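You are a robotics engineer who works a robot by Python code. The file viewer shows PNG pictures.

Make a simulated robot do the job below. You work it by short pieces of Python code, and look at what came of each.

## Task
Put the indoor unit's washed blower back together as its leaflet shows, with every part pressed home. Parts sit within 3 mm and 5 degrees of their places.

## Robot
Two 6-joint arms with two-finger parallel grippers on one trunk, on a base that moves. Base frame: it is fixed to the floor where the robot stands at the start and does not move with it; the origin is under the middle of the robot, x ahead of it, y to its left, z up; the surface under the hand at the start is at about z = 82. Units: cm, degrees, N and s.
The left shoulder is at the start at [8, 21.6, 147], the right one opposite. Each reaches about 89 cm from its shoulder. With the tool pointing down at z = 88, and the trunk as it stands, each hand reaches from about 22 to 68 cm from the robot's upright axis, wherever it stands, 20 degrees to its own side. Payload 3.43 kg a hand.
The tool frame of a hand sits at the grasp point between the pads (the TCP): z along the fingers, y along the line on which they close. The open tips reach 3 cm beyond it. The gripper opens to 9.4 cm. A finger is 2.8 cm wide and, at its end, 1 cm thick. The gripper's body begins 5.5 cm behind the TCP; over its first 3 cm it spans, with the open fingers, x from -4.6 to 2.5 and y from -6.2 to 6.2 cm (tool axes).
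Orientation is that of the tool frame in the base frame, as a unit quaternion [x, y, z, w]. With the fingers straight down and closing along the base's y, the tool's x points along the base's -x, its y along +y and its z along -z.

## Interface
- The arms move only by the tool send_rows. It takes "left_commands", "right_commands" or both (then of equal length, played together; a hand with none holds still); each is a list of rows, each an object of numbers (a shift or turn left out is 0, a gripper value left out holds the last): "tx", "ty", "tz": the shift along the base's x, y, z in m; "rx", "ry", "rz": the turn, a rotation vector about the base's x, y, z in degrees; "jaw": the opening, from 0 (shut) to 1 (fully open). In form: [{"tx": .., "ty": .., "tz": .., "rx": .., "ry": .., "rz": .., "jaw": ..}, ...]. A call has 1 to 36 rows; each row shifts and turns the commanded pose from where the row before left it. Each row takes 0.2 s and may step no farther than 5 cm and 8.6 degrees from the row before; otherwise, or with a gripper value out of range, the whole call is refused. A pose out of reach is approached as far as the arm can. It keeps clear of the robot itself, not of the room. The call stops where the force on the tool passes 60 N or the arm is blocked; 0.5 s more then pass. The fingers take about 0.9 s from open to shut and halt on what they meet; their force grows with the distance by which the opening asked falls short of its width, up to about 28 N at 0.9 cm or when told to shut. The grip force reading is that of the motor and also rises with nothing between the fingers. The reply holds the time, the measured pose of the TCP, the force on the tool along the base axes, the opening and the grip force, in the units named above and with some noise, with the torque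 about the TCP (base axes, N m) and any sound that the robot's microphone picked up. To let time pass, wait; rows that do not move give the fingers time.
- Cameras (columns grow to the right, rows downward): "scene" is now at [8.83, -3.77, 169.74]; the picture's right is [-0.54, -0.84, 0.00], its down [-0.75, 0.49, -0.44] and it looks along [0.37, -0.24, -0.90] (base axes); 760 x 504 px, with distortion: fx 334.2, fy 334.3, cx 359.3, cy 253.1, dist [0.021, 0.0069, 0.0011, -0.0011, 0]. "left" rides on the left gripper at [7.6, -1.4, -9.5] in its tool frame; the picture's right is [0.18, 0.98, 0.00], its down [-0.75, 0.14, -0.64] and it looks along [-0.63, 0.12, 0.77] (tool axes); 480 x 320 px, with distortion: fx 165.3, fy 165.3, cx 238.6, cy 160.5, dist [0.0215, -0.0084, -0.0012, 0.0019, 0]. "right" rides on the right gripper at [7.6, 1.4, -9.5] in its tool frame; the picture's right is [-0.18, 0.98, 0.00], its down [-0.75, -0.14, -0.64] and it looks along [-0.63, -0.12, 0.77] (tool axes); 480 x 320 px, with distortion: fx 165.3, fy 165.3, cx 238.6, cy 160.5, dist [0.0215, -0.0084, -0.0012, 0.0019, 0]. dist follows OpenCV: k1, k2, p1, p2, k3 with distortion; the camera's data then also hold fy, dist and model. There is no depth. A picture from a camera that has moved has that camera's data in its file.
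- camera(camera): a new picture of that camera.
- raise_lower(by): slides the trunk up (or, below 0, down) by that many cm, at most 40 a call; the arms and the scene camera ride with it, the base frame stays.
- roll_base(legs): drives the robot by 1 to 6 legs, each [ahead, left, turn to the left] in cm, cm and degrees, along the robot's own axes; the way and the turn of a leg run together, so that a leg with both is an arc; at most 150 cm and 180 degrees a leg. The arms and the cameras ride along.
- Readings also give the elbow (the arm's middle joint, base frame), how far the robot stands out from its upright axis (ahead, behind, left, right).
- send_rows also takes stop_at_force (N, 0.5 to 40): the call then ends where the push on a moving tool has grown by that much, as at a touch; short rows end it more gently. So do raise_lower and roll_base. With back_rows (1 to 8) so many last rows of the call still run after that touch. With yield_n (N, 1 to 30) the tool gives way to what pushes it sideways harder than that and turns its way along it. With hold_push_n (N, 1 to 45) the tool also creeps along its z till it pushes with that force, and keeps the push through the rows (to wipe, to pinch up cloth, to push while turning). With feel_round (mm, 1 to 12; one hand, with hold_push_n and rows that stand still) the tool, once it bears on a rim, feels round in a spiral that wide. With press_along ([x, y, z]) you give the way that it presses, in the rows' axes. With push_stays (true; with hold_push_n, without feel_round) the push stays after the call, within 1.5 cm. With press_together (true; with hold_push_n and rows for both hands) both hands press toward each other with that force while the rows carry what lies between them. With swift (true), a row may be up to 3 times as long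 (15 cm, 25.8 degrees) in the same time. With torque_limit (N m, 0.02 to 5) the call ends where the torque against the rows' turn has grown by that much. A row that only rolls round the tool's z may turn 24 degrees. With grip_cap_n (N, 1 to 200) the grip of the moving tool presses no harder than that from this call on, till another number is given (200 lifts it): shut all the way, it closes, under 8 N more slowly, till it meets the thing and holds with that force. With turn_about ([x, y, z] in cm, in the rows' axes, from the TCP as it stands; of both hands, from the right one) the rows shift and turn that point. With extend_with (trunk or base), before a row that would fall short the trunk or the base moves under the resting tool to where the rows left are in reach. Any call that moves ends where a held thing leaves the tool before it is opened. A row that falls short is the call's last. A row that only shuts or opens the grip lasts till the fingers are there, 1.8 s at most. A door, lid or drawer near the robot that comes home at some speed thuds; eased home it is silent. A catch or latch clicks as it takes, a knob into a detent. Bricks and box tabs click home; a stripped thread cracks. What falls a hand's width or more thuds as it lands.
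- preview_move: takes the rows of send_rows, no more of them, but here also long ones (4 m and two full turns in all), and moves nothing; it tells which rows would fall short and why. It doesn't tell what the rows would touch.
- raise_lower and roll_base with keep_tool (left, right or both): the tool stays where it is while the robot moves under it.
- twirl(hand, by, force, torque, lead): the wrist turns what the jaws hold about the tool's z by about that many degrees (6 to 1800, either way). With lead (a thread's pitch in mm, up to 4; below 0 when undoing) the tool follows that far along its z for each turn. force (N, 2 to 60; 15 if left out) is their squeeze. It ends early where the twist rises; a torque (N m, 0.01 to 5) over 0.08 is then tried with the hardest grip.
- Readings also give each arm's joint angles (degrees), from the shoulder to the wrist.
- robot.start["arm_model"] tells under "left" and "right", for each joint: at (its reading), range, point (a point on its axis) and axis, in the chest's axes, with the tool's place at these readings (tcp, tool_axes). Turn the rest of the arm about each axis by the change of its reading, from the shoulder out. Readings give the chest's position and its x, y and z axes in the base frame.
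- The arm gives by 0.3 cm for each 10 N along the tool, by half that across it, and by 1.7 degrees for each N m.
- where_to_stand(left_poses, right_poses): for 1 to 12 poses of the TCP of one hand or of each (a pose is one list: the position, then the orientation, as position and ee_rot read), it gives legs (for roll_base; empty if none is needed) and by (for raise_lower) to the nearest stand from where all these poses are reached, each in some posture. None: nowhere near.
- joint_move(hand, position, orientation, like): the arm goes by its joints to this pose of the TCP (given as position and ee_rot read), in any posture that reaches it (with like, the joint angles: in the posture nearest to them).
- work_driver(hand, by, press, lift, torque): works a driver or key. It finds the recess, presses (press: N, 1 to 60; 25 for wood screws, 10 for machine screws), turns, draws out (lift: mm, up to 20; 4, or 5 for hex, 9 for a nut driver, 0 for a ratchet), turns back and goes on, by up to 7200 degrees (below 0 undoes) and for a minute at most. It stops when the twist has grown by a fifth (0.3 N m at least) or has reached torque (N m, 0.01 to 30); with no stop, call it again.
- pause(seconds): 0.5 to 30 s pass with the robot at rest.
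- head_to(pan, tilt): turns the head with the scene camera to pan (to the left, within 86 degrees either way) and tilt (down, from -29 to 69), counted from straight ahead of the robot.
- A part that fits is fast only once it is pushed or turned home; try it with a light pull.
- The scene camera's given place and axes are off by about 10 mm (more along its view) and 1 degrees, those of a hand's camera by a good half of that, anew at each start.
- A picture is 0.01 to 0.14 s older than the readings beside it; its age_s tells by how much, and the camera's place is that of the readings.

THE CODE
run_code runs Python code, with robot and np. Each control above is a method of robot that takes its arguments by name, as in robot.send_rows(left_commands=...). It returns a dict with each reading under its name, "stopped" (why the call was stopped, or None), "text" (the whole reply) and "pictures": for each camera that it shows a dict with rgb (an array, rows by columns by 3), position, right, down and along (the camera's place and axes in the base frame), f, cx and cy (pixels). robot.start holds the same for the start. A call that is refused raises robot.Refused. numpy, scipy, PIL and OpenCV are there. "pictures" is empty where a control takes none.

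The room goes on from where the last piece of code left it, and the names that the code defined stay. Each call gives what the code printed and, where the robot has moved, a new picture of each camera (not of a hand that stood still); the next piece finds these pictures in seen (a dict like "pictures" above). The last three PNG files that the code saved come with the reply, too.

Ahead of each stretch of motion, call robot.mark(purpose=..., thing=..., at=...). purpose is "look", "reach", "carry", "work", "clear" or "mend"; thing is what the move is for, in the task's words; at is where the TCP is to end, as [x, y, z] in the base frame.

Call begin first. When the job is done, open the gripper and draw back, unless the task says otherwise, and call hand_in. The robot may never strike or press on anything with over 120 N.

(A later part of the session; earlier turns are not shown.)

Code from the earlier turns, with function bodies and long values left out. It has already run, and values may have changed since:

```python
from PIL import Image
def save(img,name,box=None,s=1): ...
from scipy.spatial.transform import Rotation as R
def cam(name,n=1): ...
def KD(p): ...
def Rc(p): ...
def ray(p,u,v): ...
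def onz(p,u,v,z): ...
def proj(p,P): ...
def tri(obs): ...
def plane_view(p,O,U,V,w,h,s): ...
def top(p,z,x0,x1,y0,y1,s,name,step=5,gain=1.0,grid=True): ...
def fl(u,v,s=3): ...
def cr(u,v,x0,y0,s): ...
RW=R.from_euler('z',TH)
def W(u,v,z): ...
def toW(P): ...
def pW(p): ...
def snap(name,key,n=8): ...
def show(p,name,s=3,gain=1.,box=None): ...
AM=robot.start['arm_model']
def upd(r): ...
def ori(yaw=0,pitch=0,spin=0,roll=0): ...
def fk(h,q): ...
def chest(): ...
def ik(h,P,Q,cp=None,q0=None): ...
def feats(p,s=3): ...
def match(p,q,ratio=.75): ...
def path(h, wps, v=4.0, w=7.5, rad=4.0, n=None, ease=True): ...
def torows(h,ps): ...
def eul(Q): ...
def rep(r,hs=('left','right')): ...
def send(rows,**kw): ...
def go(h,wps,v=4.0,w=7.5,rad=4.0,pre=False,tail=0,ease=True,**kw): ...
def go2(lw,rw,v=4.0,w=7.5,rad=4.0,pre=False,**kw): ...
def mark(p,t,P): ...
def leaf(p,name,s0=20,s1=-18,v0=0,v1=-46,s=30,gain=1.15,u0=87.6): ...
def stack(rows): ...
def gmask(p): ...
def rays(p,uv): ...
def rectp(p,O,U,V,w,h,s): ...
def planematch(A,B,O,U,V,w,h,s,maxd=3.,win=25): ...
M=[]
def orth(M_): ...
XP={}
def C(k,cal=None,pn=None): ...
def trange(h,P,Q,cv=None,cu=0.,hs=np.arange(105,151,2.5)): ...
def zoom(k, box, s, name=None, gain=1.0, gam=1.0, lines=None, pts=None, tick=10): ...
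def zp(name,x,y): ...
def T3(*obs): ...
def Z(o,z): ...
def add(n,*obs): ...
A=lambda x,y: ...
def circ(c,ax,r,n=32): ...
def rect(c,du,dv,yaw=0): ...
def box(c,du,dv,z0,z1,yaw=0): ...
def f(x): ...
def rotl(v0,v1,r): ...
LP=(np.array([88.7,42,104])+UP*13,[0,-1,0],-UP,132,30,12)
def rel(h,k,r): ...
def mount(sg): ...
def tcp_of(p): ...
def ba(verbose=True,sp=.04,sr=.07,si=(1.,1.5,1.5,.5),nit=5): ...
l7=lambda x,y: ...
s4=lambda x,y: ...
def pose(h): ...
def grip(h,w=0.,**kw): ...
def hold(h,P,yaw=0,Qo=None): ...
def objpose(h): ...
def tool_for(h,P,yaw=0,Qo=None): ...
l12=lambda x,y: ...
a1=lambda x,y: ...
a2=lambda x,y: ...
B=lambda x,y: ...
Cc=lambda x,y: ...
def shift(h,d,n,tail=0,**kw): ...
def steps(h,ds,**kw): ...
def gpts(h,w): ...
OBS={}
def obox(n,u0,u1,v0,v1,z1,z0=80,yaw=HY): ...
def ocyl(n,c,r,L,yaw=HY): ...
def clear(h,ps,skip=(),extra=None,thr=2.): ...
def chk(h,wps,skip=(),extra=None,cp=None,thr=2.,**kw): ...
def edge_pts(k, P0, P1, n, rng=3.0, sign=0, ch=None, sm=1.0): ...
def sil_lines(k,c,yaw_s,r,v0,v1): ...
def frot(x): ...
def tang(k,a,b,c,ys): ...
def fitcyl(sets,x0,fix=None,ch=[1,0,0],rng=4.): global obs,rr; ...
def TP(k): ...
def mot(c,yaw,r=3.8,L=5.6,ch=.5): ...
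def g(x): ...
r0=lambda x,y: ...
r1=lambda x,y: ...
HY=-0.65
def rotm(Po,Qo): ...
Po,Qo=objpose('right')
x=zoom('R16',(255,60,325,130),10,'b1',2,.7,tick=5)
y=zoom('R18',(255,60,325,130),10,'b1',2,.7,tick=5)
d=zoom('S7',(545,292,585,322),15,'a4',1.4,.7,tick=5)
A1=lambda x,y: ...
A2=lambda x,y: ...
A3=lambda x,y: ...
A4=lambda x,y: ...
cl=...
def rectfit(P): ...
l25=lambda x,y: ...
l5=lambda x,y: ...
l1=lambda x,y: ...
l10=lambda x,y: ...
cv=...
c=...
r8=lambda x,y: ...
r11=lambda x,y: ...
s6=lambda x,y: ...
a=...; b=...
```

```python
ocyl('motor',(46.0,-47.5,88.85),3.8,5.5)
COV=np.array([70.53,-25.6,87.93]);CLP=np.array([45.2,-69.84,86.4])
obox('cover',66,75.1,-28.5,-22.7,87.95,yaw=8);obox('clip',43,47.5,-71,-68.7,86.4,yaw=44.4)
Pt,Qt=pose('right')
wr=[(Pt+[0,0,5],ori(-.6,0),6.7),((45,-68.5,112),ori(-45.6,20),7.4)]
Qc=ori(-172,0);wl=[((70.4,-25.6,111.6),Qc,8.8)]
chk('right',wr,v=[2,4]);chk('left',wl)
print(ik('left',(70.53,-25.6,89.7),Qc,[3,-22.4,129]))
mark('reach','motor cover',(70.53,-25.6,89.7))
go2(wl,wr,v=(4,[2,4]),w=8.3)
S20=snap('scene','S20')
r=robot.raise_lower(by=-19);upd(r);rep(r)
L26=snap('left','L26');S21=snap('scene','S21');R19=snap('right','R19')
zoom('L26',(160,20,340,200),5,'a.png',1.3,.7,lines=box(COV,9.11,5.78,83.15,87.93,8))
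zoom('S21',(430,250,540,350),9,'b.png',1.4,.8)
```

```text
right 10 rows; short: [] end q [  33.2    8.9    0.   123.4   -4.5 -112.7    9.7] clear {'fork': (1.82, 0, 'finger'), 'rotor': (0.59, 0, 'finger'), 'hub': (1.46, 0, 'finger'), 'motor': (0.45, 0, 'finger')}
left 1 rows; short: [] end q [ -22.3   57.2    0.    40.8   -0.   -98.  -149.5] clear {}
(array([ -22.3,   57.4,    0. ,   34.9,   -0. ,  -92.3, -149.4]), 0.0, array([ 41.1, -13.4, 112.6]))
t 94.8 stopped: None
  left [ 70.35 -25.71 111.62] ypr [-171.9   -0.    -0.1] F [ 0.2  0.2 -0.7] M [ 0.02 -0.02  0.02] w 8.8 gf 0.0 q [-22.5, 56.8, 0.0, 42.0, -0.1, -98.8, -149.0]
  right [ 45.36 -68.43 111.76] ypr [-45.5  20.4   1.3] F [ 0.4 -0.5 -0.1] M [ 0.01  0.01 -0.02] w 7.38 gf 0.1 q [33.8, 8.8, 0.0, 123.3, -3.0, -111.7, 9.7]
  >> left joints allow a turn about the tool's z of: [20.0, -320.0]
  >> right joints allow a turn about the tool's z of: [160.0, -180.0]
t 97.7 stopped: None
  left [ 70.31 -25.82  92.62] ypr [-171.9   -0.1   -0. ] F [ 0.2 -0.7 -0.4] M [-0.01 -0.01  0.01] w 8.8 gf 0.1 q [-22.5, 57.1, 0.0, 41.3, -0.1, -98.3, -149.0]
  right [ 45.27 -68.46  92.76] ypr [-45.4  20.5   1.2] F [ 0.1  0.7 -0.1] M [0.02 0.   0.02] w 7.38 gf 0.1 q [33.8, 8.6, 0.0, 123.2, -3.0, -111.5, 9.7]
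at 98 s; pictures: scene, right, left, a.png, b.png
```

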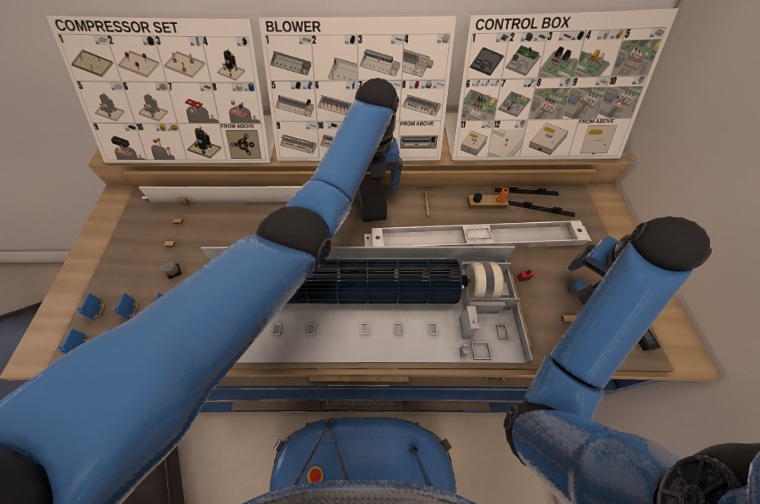

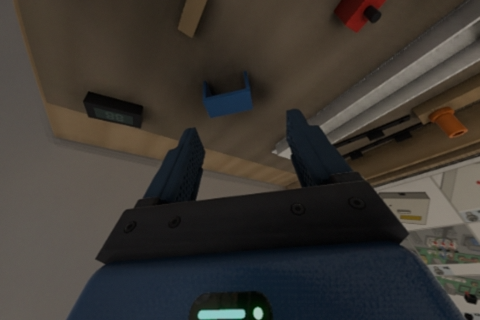

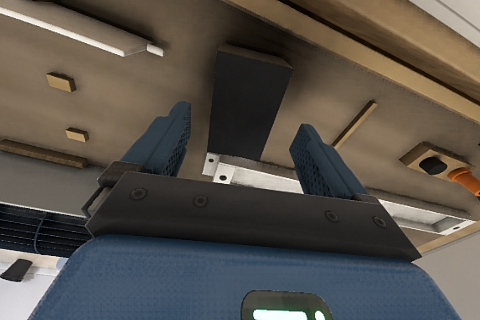

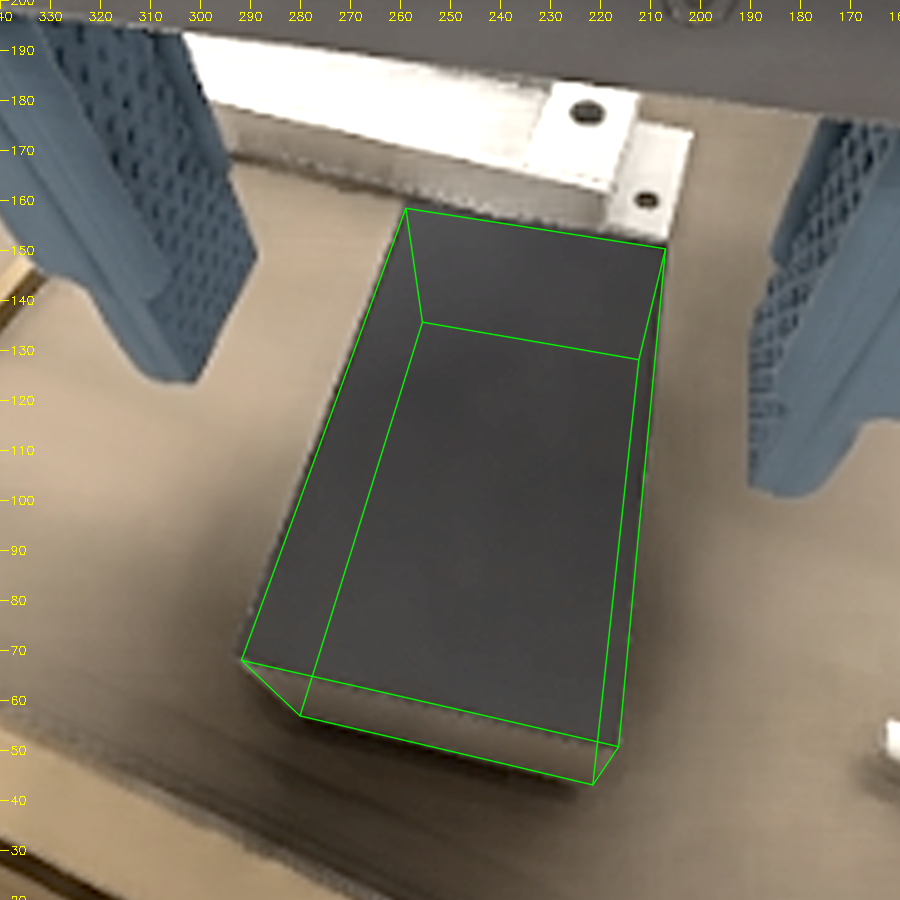

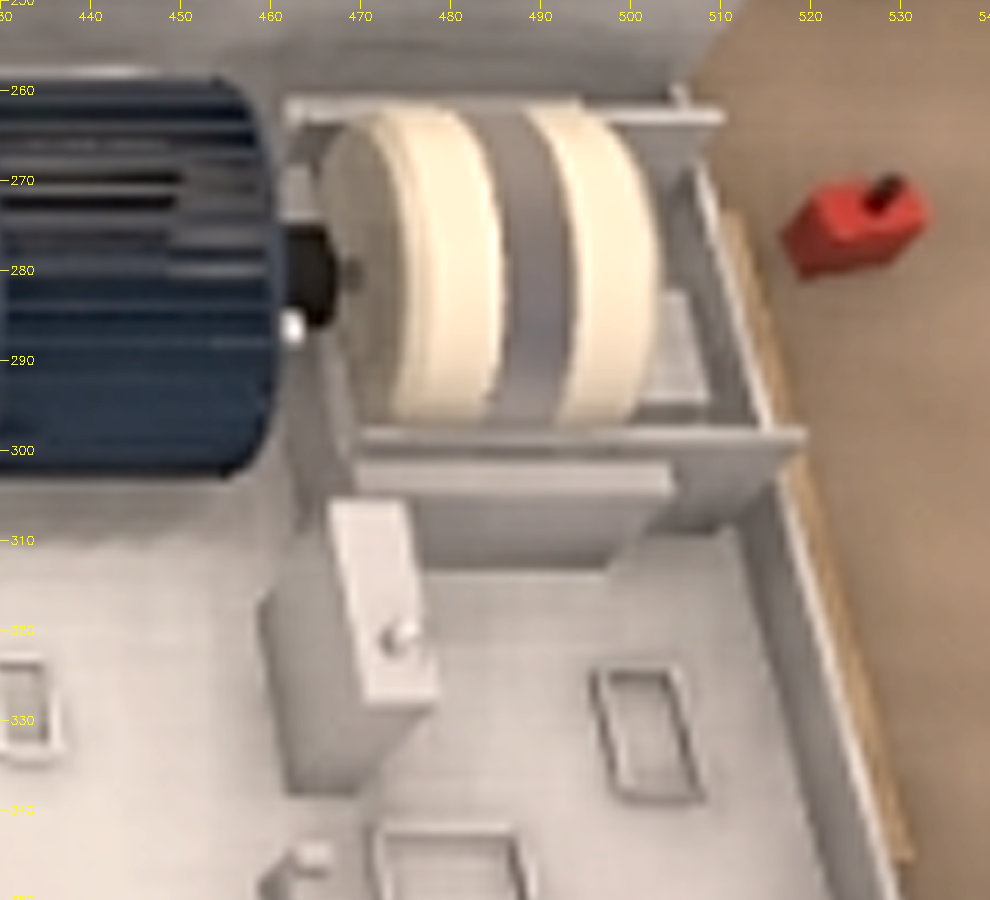

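```python
go('left',[((70.5,-25.65,89.65),Qc)],v=1.5)
grip('left')
L27=snap('left','L27')
Pt,Qt=pose('left')
zoom('L27',(170,30,330,200),5.5,'a.png',1.3,.7,lines=box(COV,9.11,5.78,83.15,87.93,8))
```

```text
t 98.7 stopped: None
  left [ 70.35 -25.72  89.69] ypr [-171.9   -0.1   -0. ] F [ 0.6 -0.7 -0.1] M [0. 0. 0.] w 8.8 gf 0.0 q [-22.4, 57.4, 0.0, 35.5, -0.1, -92.8, -149.2]
  >> left joints allow a turn about the tool's z of: [20.0, -320.0]
t 100.0 stopped: None
  left [ 70.35 -25.6   89.55] ypr [-171.9   -0.1    0.3] F [ 0.6 -0.1  0.2] M [ 0.02 -0.03 -0.02] w 5.76 gf 27.4 q [-22.3, 57.1, 0.0, 36.0, 0.3, -92.8, -149.3]
  >> left joints allow a turn about the tool's z of: [20.0, -320.0]
at 100 s; pictures: scene, left, a.png
```

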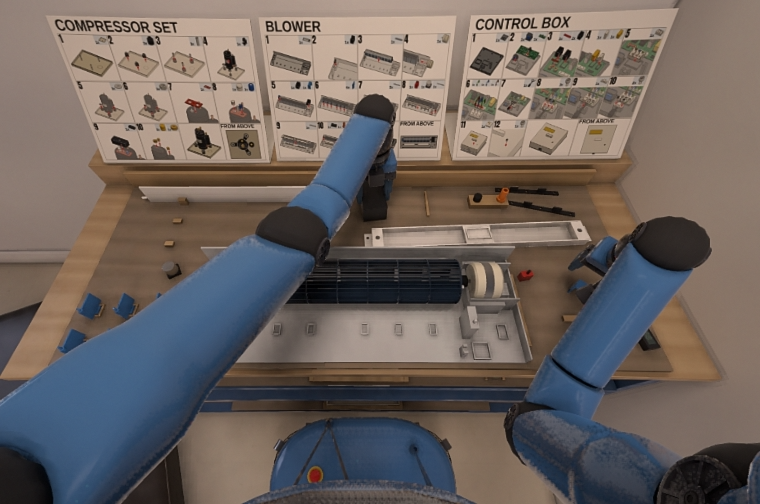

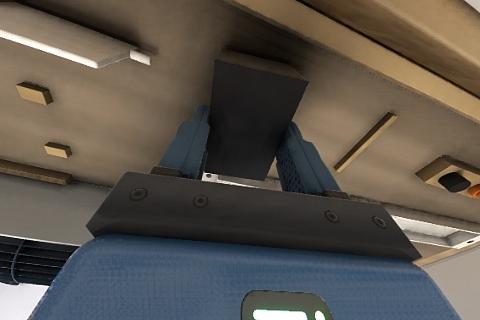

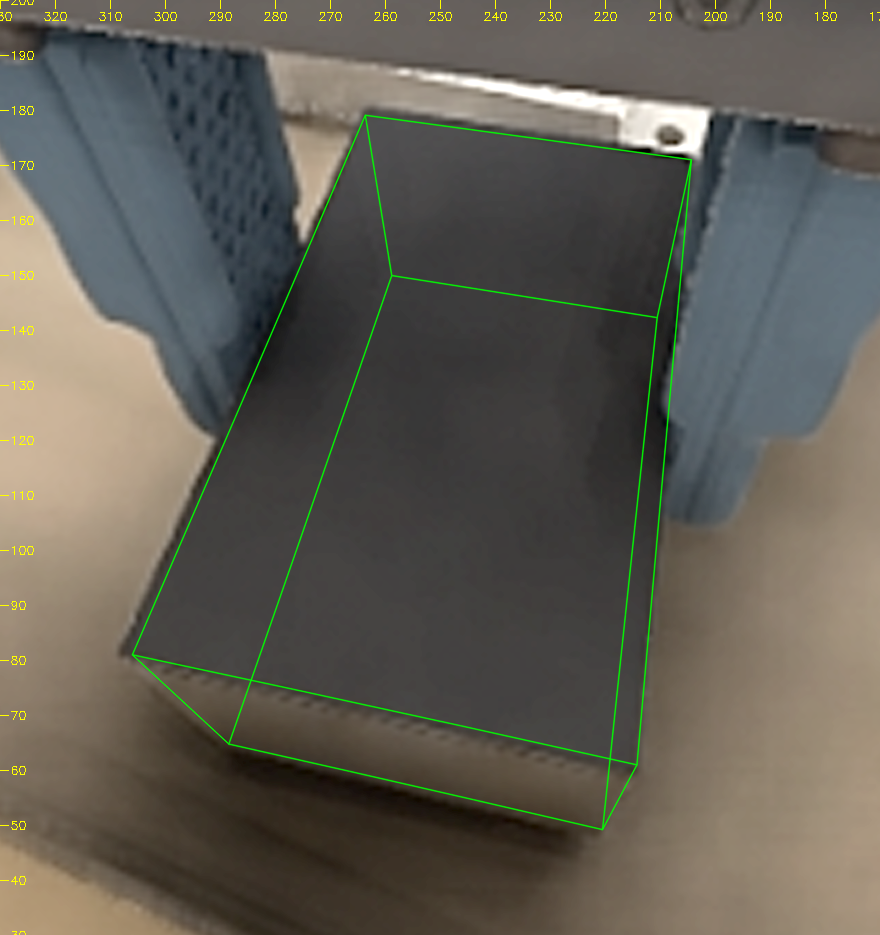

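```python
Pt,Qt=pose('left')
c=[Z(zp('a.png',*xy),87.95) for xy in[(364,111),(692,159),(637,766),(120,656)]];rectfit(c)
cc=np.mean(c,0)
hold('left',(cc[0],cc[1],83.17),188.1)
CV=np.array([46.02,-47.75,88.15])
mark('carry','motor cover',tool_for('left',CV,HY)[0])
r=robot.raise_lower(by=8);upd(r);rep(r)
OBS.pop('cover')
cp_=np.array([(a,b,z) for a in(-4.55,0,4.55) for b in(-2.9,0,2.9) for z in(0,4.8)])
Ph,Qh=tool_for('left',CV+[0,0,5.3],HY)
Pt,Qt=pose('left')
wl=[((61,-37,101.3),ori(-86,0)),(Ph+[1.5,1.2,1.0],ori(-12,0)),(Ph,Qh)]
Qk=ori(-45.6,0);Pk=np.array([CLP[0],CLP[1],87.5])
wr=[(Pk+[0,0,5],ori(-45.6,6),7.4),(Pk,Qk,7.4)]
chk('left',wl,extra=cp_,w=8.3);chk('right',wr)
```

```text
centre [ 70.54 -25.63  87.95] side a 5.87 97.7 side b 9.17 7.7
t 101.6 stopped: None
  left [ 70.43 -25.64  97.59] ypr [-172.     0.     0.4] F [-0.1  0.8 -0.7] M [-0.02 -0.   -0.01] w 5.76 gf 27.7 q [-22.2, 57.2, 0.0, 35.9, 0.4, -92.9, -149.3]
  right [ 45.3  -68.53 100.67] ypr [-45.4  20.3   1.2] F [-0.2  0.5  0.1] M [0.02 0.01 0.02] w 7.38 gf 0.0 q [33.9, 8.8, 0.0, 123.4, -3.0, -111.9, 9.6]
left 22 rows; short: [] end q [ -52.9   43.6    0.    66.2   -0.1 -110.1   52.4] clear {'rotor': (1.02, 19, 'held'), 'motor': (0.8, 21, 'held')}
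right 5 rows; short: [] end q [  36.7   12.7    0.    94.4    0.  -107.1    8.6] clear {'clip': (1.42, 4, 'finger'), 'table': (1.35, 4, 'finger')}
at 102 s; pictures: scene, right, left
```

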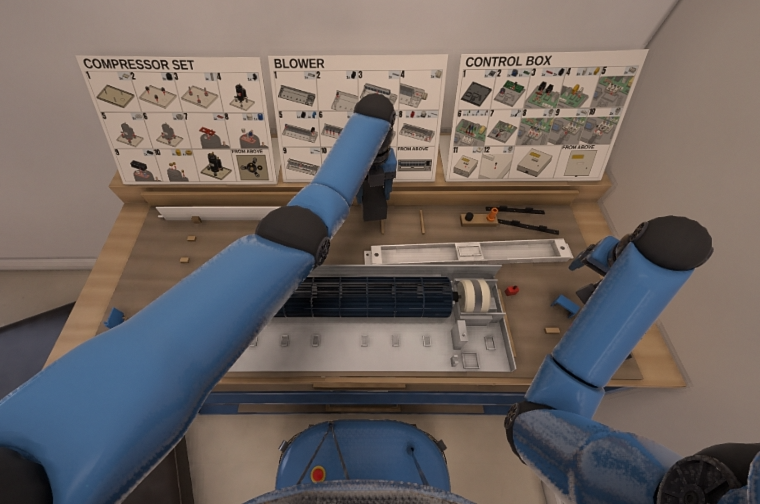

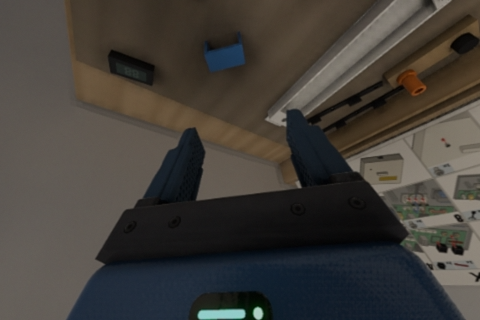

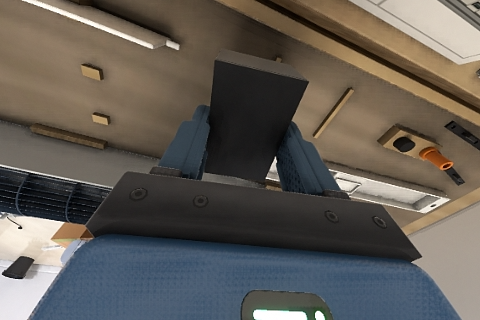

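```python
go2(wl,wr,v=(4,3),w=8.3)
Po,Qo=objpose('left');print(Po,Qo.as_euler('ZYX',degrees=True))
L28=snap('left','L28');S22=snap('scene','S22');R20=snap('right','R20')
ls=box(Po,9.13,5.8,Po[2],Po[2]+4.8,HY)+[rect(CV,9.13,5.8,HY),[(41.93,-54.05,89.15),(42.04,-44.3,89.15)]]
zoom('L28',(170,0,350,190),5.5,'a.png',1.3,.7,lines=ls)
zoom('R20',(170,80,310,190),7,'b.png',2,.7,lines=box(CLP,4.5,2.25,83.15,86.4,44.4))
```

```text
t 106.5 stopped: None
  left [ 46.24 -47.78  99.76] ypr [-1.  -0.2 -0.1] F [ 0.  -0.6 -0.4] M [-0.01  0.03  0.  ] w 5.76 gf 28.8 q [-52.7, 43.4, 0.0, 67.1, 0.1, -110.5, 52.1]
  right [ 45.01 -69.8   87.5 ] ypr [-45.6   0.    0.1] F [-0.2  0.4  0.7] M [-0.02 -0.01  0.  ] w 7.38 gf 0.0 q [36.8, 12.7, 0.0, 94.8, 0.0, -107.4, 8.6]
  >> left joints allow a turn about the tool's z of: [220.0, -120.0]
  >> right joints allow a turn about the tool's z of: [160.0, -180.0]
[ 46.04331434 -47.75952895  93.38352408] [-0.97409999  0.13304677 -0.36157219]
at 107 s; pictures: scene, right, left, a.png, b.png
```

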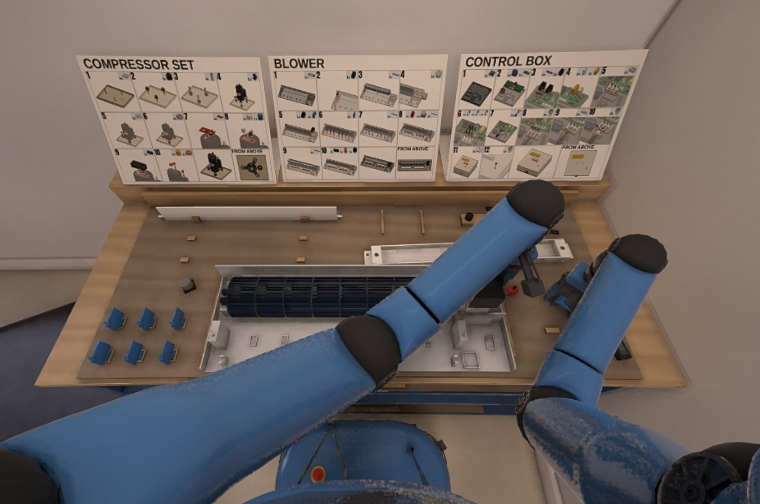

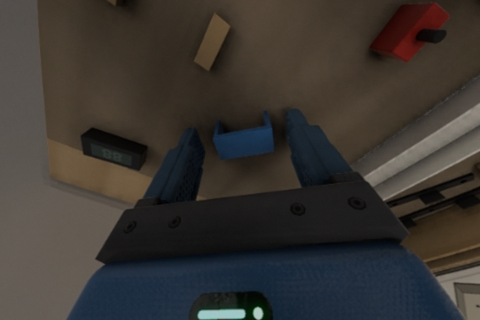

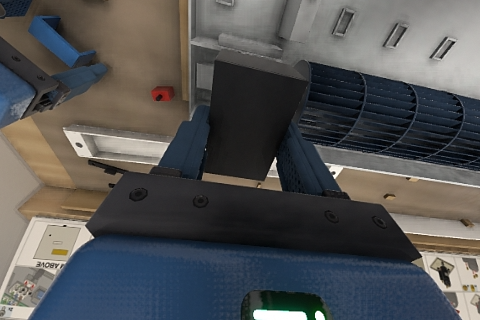

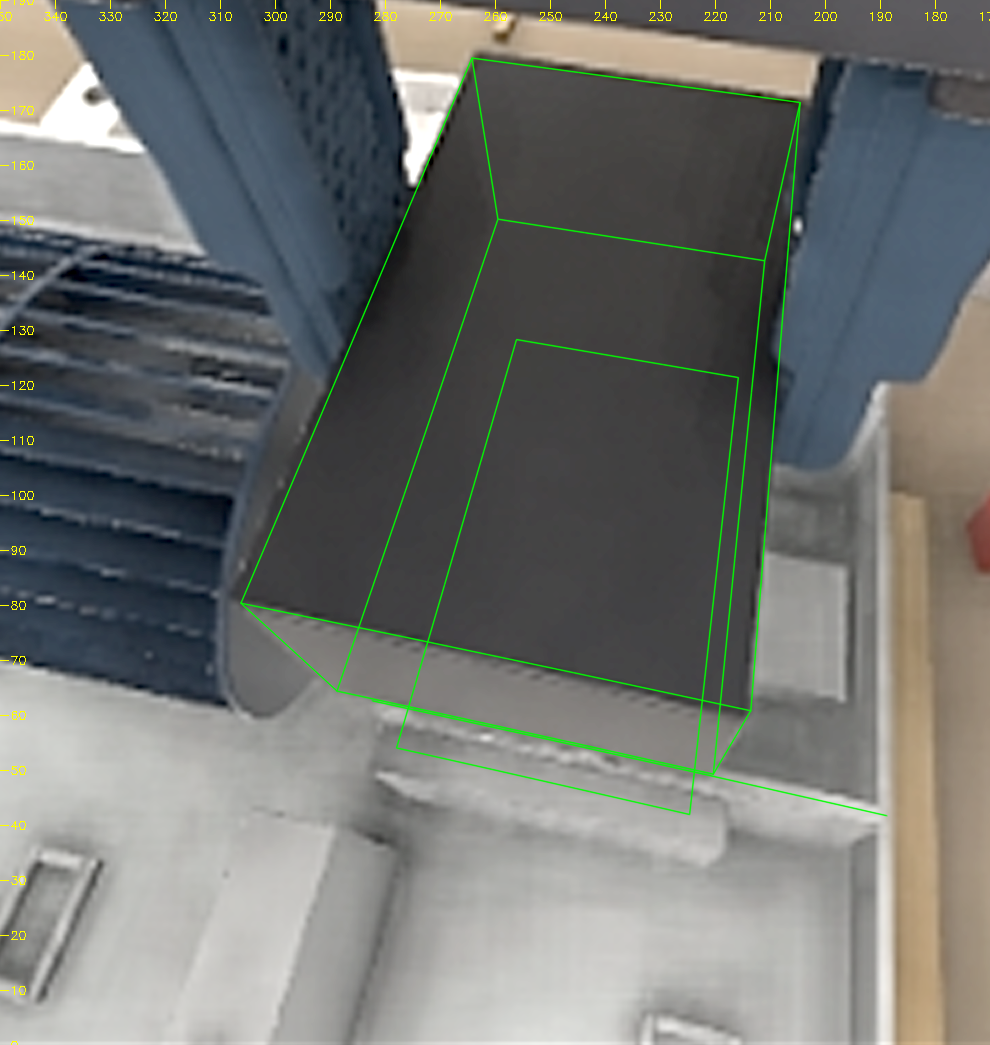

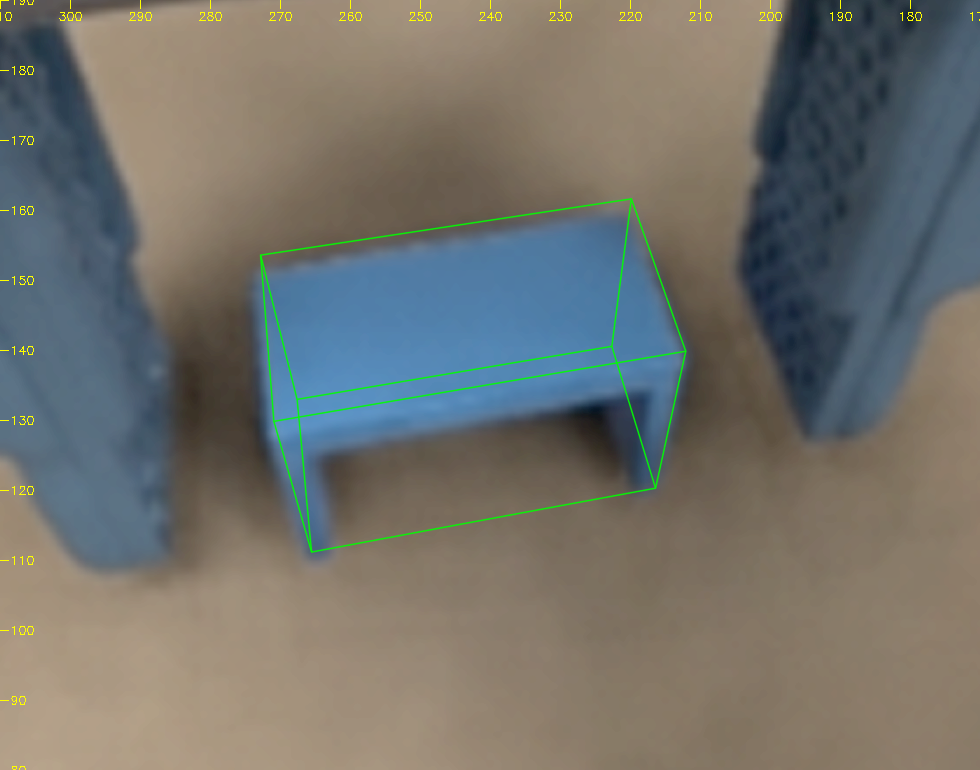

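```python
zoom('L28',(180,25,295,75),13,'a.png',1.1,1.2,tick=5)
for v in(-47,-50,-53):
    print(v,[proj(C('L28'),(u+.0113*(v+47),v,89.15))[0].round(1).tolist() for u in(41.6,41.8,42.0,42.2)])
```

```text
-47 [[258.7, 52.6], [258.2, 54.9], [257.7, 57.2], [257.3, 59.4]]
-50 [[229.8, 46.1], [229.5, 48.5], [229.2, 50.8], [229.0, 53.1]]
-53 [[199.6, 39.2], [199.6, 41.6], [199.5, 44.1], [199.5, 46.5]]
at 107 s; pictures: a.png
```

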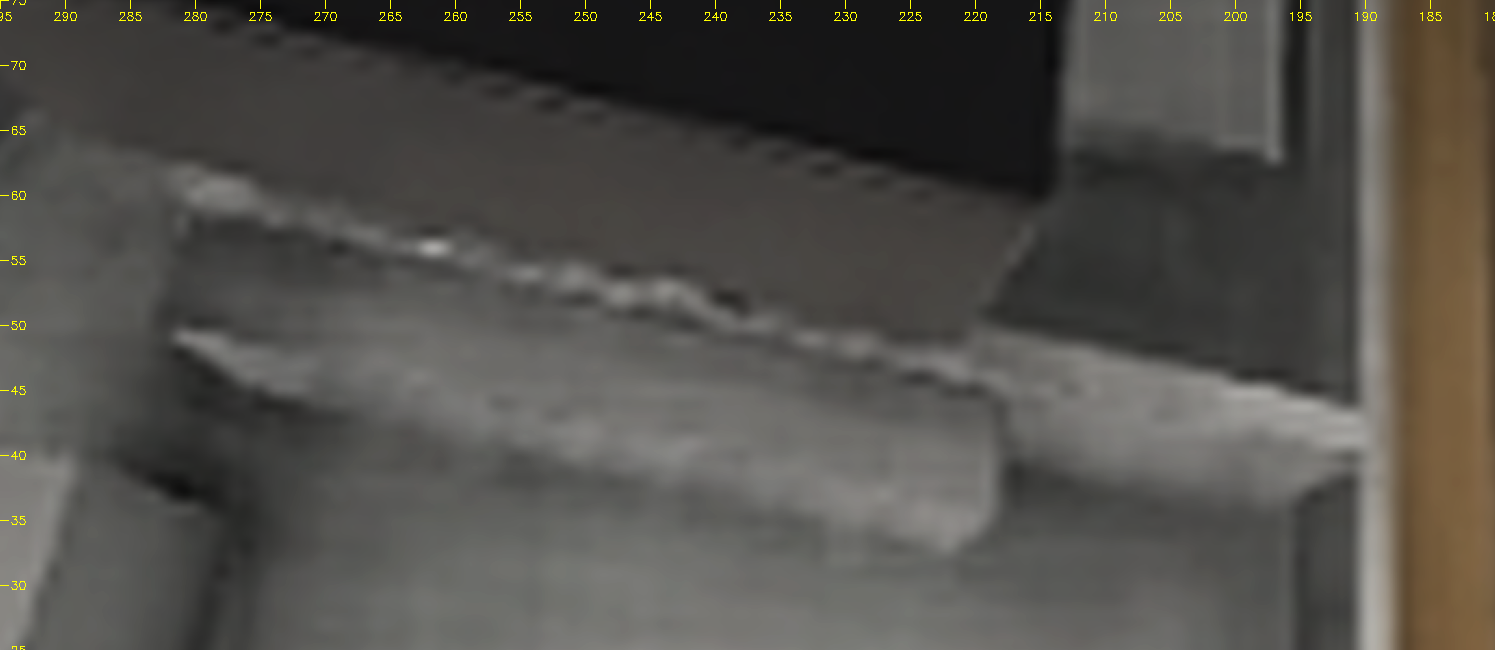

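```python
CV=np.array([45.98,-47.82,88.15])
Ph,Qh=tool_for('left',CV+[0,0,1.45],HY)
go('left',[(Ph,Qh)],v=.5,ease=False,tail=2,stop_at_force=4)
Po,Qo=objpose('left');print(Po,Qo.as_euler('ZYX',degrees=True))
L29=snap('left','L29')
zoom('L29',(175,35,305,90),11.5,'a.png',1.3,1.0,tick=5)
for v in(-45.5,-48,-52):
    print(v,[proj(C('L29'),(u+.0113*(v+47),v,89.15))[0].round(1).tolist() for u in(41.6,41.8,42.0,42.2)])
```

```text
t 108.7 stopped: None
  left [ 46.15 -47.91  96.01] ypr [-0.4  0.   0.3] F [ 0.1 -0.1 -0.4] M [-0.02  0.03  0.02] w 5.76 gf 27.7 q [-53.1, 42.3, 0.0, 61.9, -0.4, -104.4, 52.9]
  >> left joints allow a turn about the tool's z of: [220.0, -120.0]
[ 45.98221751 -47.84070528  89.63359258] [-0.39296219 -0.09743198  0.0350712 ]
-45.5 [[280.5, 64.5], [279.7, 67.0], [278.9, 69.6], [278.1, 72.1]]
-48 [[252.6, 58.1], [252.0, 60.8], [251.4, 63.4], [250.9, 66.0]]
-52 [[205.3, 47.0], [205.1, 49.9], [205.0, 52.7], [204.8, 55.5]]
at 109 s; pictures: scene, left, a.png
```

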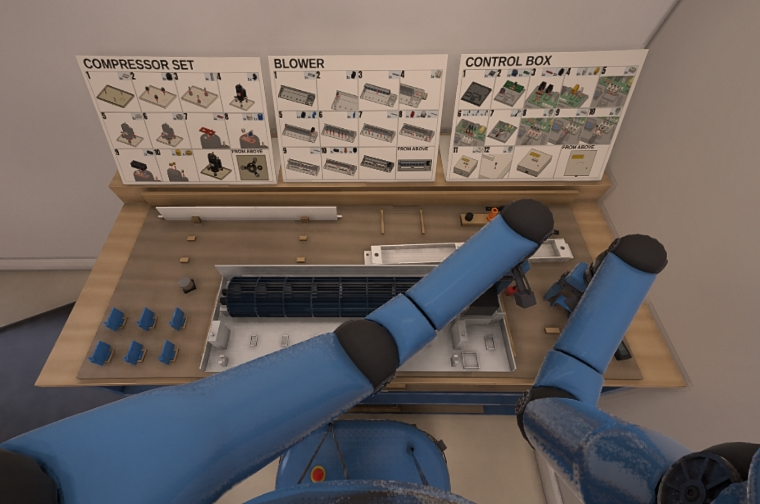

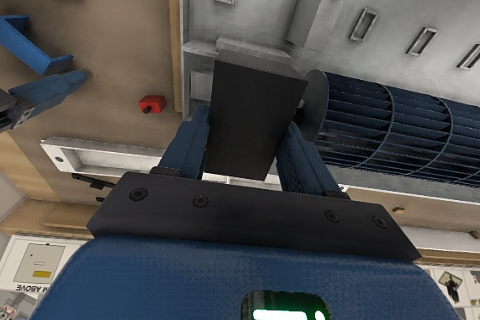

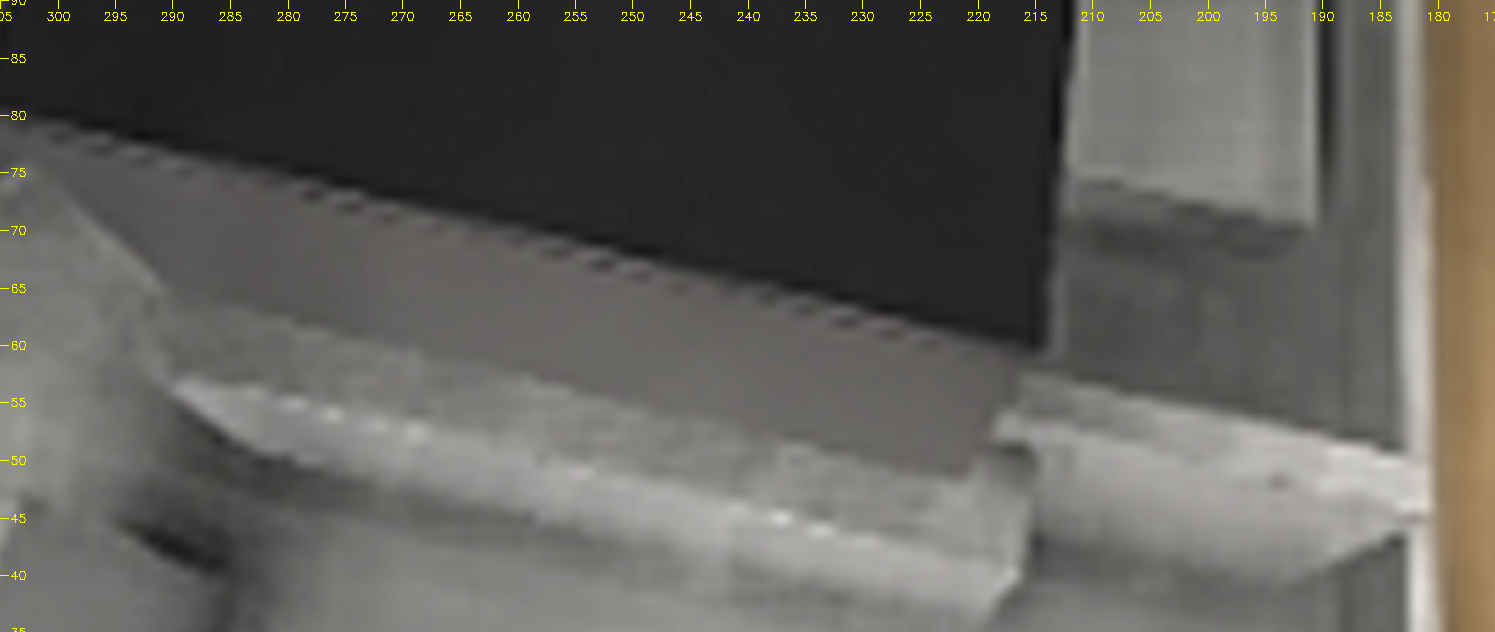

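```python
mark('work','motor cover',tool_for('left',CV,HY)[0])
steps('left',[(.06,0,-.2)]+[(0,0,-.25)]*7,stop_at_force=7)
Po,Qo=objpose('left');print(Po,Qo.as_euler('ZYX',degrees=True))
L30=snap('left','L30')
zoom('L30',(175,35,305,90),11.5,'a.png',1.3,1.0,tick=5)
```

```text
t 110.3 stopped: stopped in row 5 (left hand): the force on the tool changed by as much as was asked; the commanded pose now lies on the row's line, as far along as the tool got
  left [ 46.29 -48.03  95.53] ypr [-0.3 -0.1  0.4] F [ 1.2  0.7 -0.8] M [-0.04 -0.09  0.05] w 5.76 gf 27.5 q [-53.0, 42.3, 0.0, 61.1, -0.3, -103.7, 52.9]
  >> left joints allow a turn about the tool's z of: [220.0, -120.0]
  >> stopped in row 5 (left hand): the force on the tool changed by as much as was asked; the commanded pose now lies on the row's line, as far along as the tool got
[ 46.11760367 -47.96432988  89.15400537] [-0.29702796 -0.0189349   0.05815178]
at 110 s; pictures: scene, left, a.png
```

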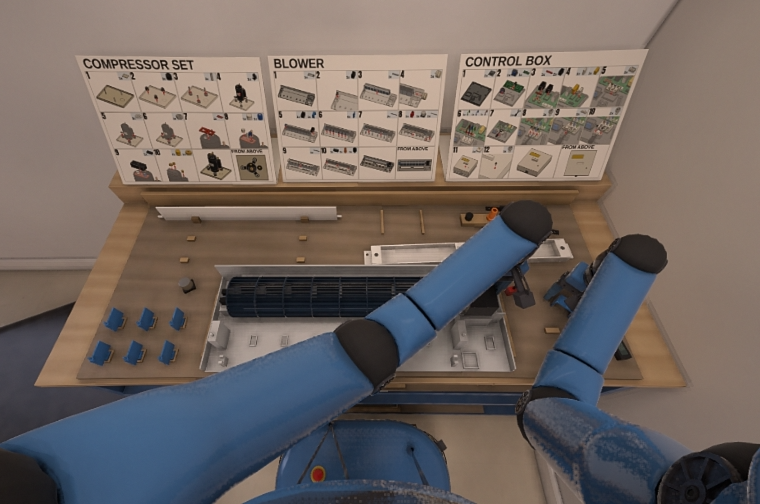

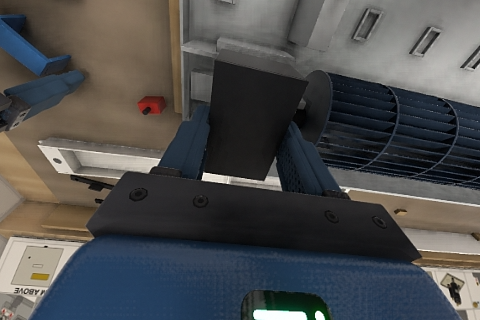

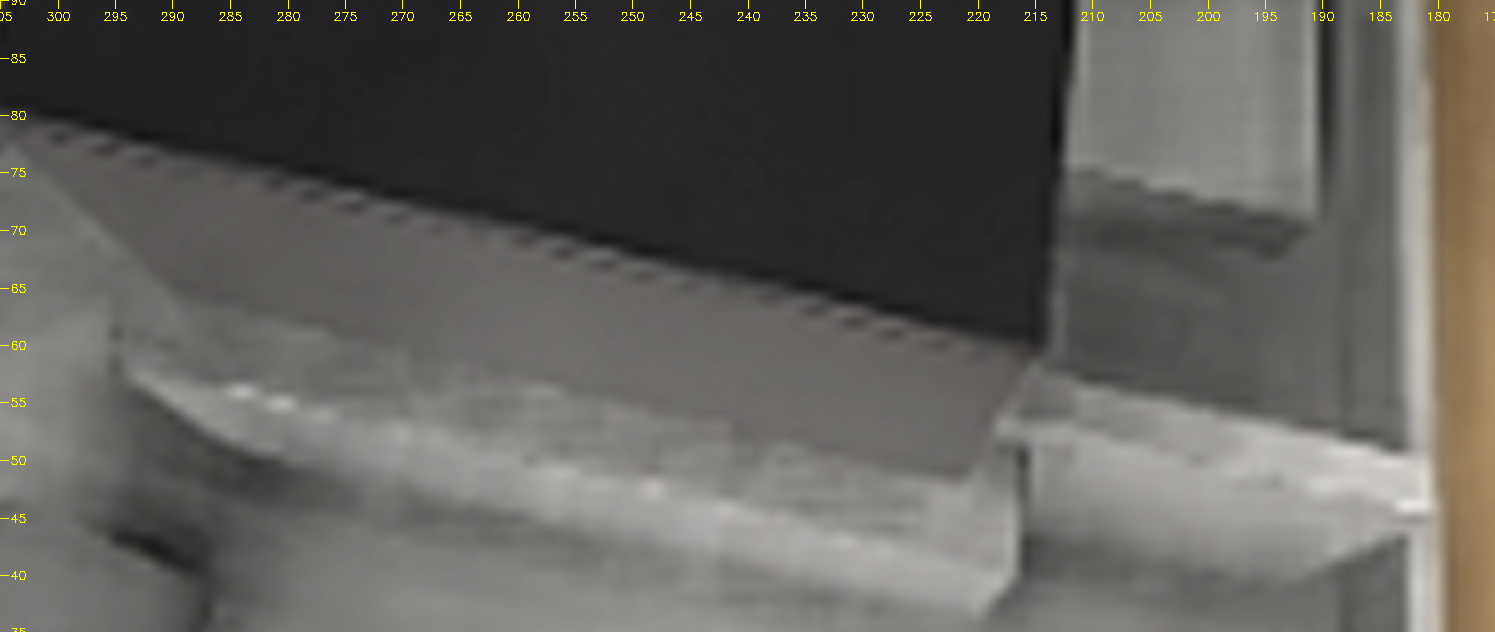

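```python
r=steps('left',[(0,0,-.15),(.07,.05,-.05),(.06,.06,-.05),(0,0,0),(0,0,0),(0,0,0)])
Po,Qo=objpose('left');print(Po,Qo.as_euler('ZYX',degrees=True),toW(r.get('left_mean force',[0,0,0])))
L31=snap('left','L31')
zoom('L31',(175,35,305,90),11.5,'a.png',1.3,1.0,tick=5)
```

```text
t 111.5 stopped: None
  left [ 46.23 -47.8   95.36] ypr [-0.5 -0.2  0.4] F [-0.5 -0.6 -1. ] M [-0.08  0.06  0.  ] w 5.76 gf 27.7 q [-52.8, 42.1, 0.0, 61.3, -0.1, -103.7, 52.7]
  >> left joints allow a turn about the tool's z of: [220.0, -120.0]
[ 46.04687827 -47.72532388  88.98219763] [-0.4140084   0.07851904  0.08865524] [-0.33380191 -0.70503637 -0.3       ]
at 112 s; pictures: scene, a.png
```

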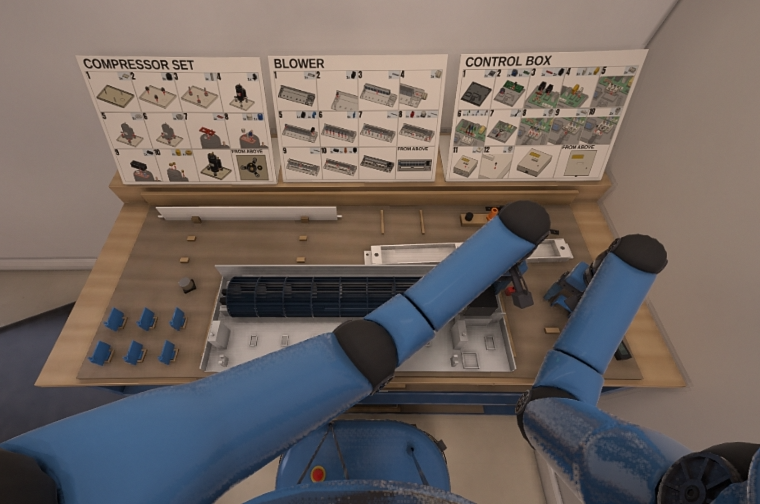

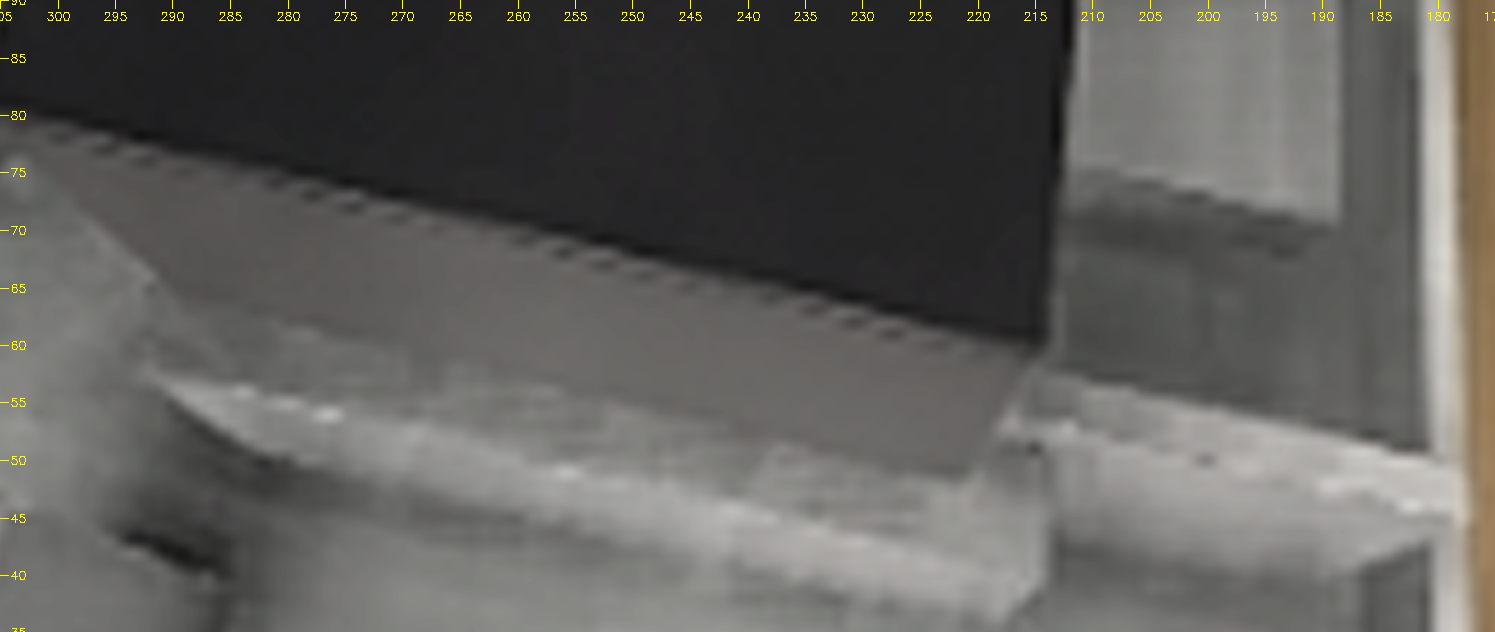

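```python
def press(h,d,F,n=3,still=4,along=(0,0,-1),**kw):
    e=RW.apply(np.array(d,float))/100/n
    r=send({h:[dict(tx=float(e[0]),ty=float(e[1]),tz=float(e[2]))]*n+[{'tx':0.}]*still},hold_push_n=F,press_along=[float(a) for a in RW.apply(along)],**kw)
    Po,Qo=objpose(h);print('obj',Po.round(2),Qo.as_euler('ZYX',degrees=True).round(1)); return r
r=steps('left',[(0,0,-.25)]*6,stop_at_force=10)
Po,Qo=objpose('left');print(Po,Qo.as_euler('ZYX',degrees=True))
L32=snap('left','L32')
zoom('L32',(175,35,305,90),11.5,'a.png',1.3,1.0,tick=5)
```

```text
t 113.4 stopped: stopped in row 6 (left hand): the force on the tool changed by as much as was asked; the commanded pose now lies on the row's line, as far along as the tool got
  left [ 46.14 -47.95  94.62] ypr [-0.5  0.  -0. ] F [-2.1 -3.  -0.1] M [0.02 0.01 0.05] w 5.76 gf 27.8 q [-52.9, 42.0, 0.0, 60.0, -0.1, -102.0, 52.7]
  >> left joints allow a turn about the tool's z of: [220.0, -120.0]
  >> heard: snap
  >> stopped in row 6 (left hand): the force on the tool changed by as much as was asked; the commanded pose now lies on the row's line, as far along as the tool got
[ 45.97747988 -47.92630407  88.24367453] [-0.42668663 -0.09337589 -0.32920421]
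at 113 s; pictures: scene, left, a.png
```

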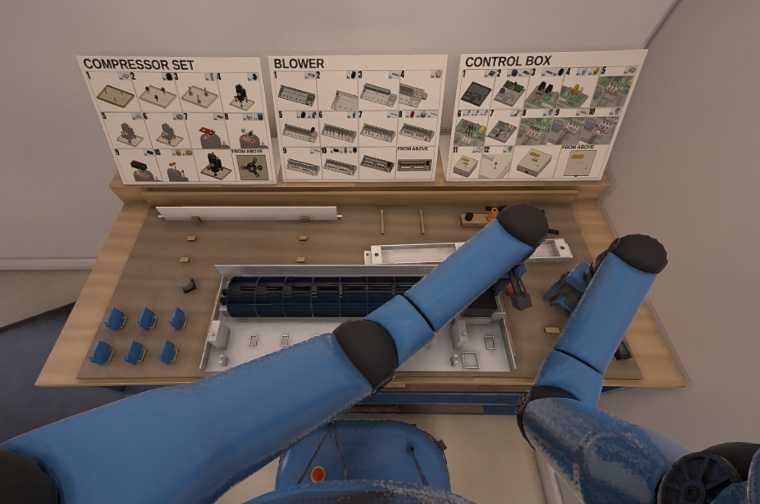

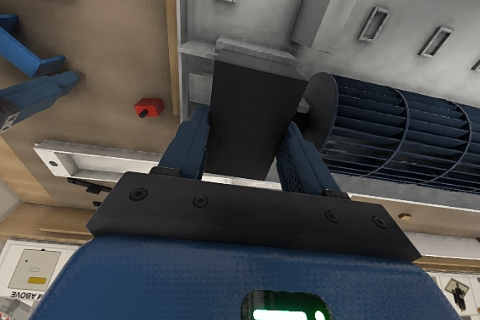

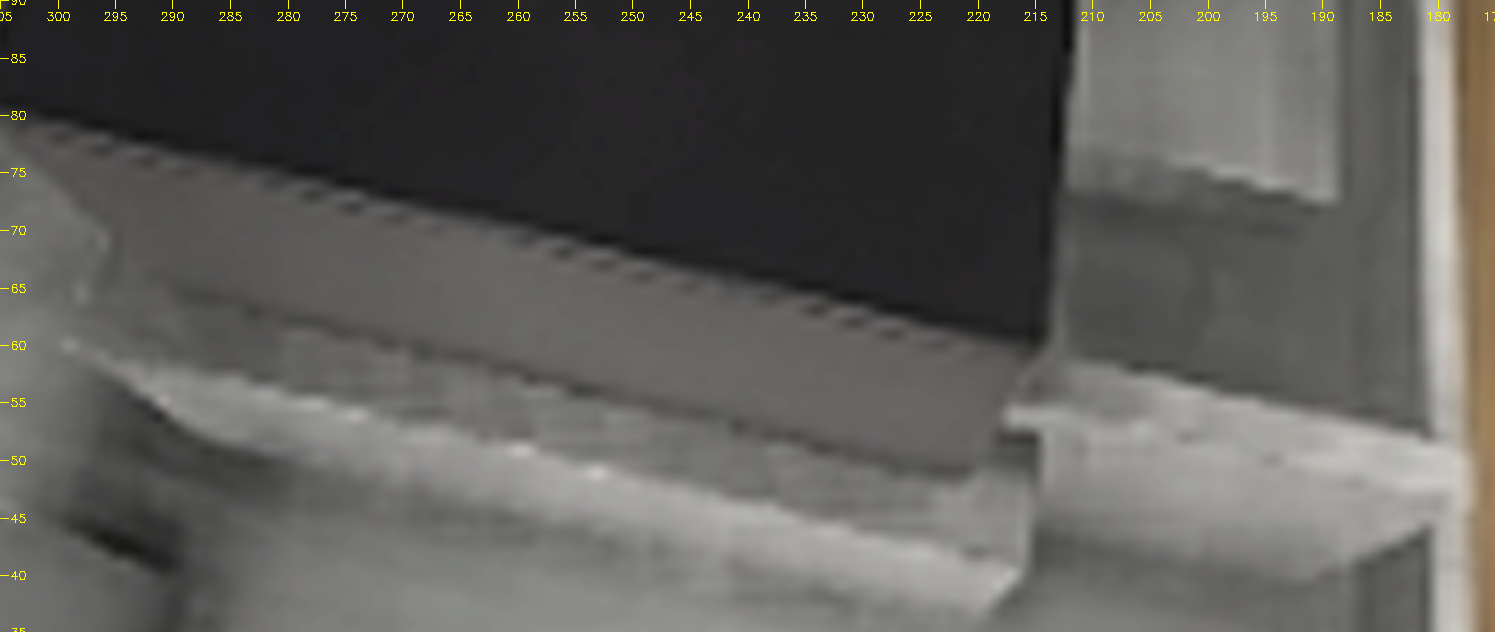

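```python
def relief(h,P,Q,lim=111.5,cp=None):
    c,Rch=chest()
    if cp is not None: c=np.array(cp,float)
    S=c+Rch@np.array(AM[h]['point'][1])
    def q6(Qx):
        z=Qx.apply([0,0,1]);Wp=P-20.5*z;dv=Wp-S;d=np.hypot(dv[0],dv[1]);D=min(np.hypot(d,dv[2]),68.3);e=np.array([dv[0],dv[1],0])/d
        el=np.arctan2(dv[2],d)+np.arccos(np.clip((31.98**2+D*D-36.43**2)/(2*31.98*D),-1,1))+np.radians(6.63)
        f=e*np.cos(el)+np.array([0,0,np.sin(el)]);return np.degrees(np.arccos(f@z)),e
    a,e=q6(Q);Qx=Q;t=0
    while a>lim and t<45:
        t+=.25;Qx=R.from_rotvec(np.cross(e,[0,0,1])*np.radians(t))*Q;a,_=q6(Qx)
    return Qx
_path0=path
def path(h,wps,v=4.0,w=7.5,rad=4.0,n=None,ease=True):
    P0,Q0=pose(h)
    for extra in range(12):
        base=_path0(h,wps,v,w,rad,n,ease) if extra==0 else _path0(h,wps,v,w,rad,N0+extra,ease)
        if extra==0: N0=len(base)
        out=[(P,relief(h,P,Q,113.),j) for P,Q,j in base]
        qs=[Q0]+[o[1] for o in out]
        if n is not None or max(np.degrees((b*a.inv()).magnitude()) for a,b in zip(qs,qs[1:]))<8.55: break
    return out
obox('cover',41.45,50.6,-50.7,-44.85,93.0)
mark('clear','motor cover',(39,31,98))
send({'left':[{'jaw':7.0/9.4}],'right':[{'jaw':0.}]})
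R21=snap('right','R21')
Pt,Qt=pose('left')
wl=[(Pt+[0,0,6],ori(-.6,0),7.0),((50,-15,102),ori(0,14),4.5),((39,31,99),ori(0,16),4.5)]
chk('left',wl,v=[2.5,4.8,4.8])
zoom('R21',(190,90,300,180),9,'a.png',2,.7)
```

```text
t 114.6 stopped: None
  left [ 46.13 -47.78  94.58] ypr [-0.4  0.1  0.6] F [1.1 0.2 1.4] M [ 0.01 -0.02  0.03] w 6.96 gf 0.0 q [-52.9, 42.0, 0.0, 59.9, -0.4, -102.3, 52.7]
  right [ 45.12 -69.71  87.49] ypr [-45.5   0.    0.1] F [-0.6 -0.   0.9] M [0.02 0.   0.  ] w 4.45 gf 28.1 q [36.8, 12.8, 0.0, 94.5, 0.1, -107.3, 8.7]
  >> left joints allow a turn about the tool's z of: [220.0, -120.0]
  >> right joints allow a turn about the tool's z of: [160.0, -180.0]
left 20 rows; short: [] end q [  55.1   10.1    0.   118.2   14.2 -113.   -48.1] clear {'rotor': (0.87, 0, 'finger'), 'motor': (0.5, 0, 'finger'), 'cover': (0.55, 0, 'finger')}
at 115 s; pictures: scene, right, left, a.png
```

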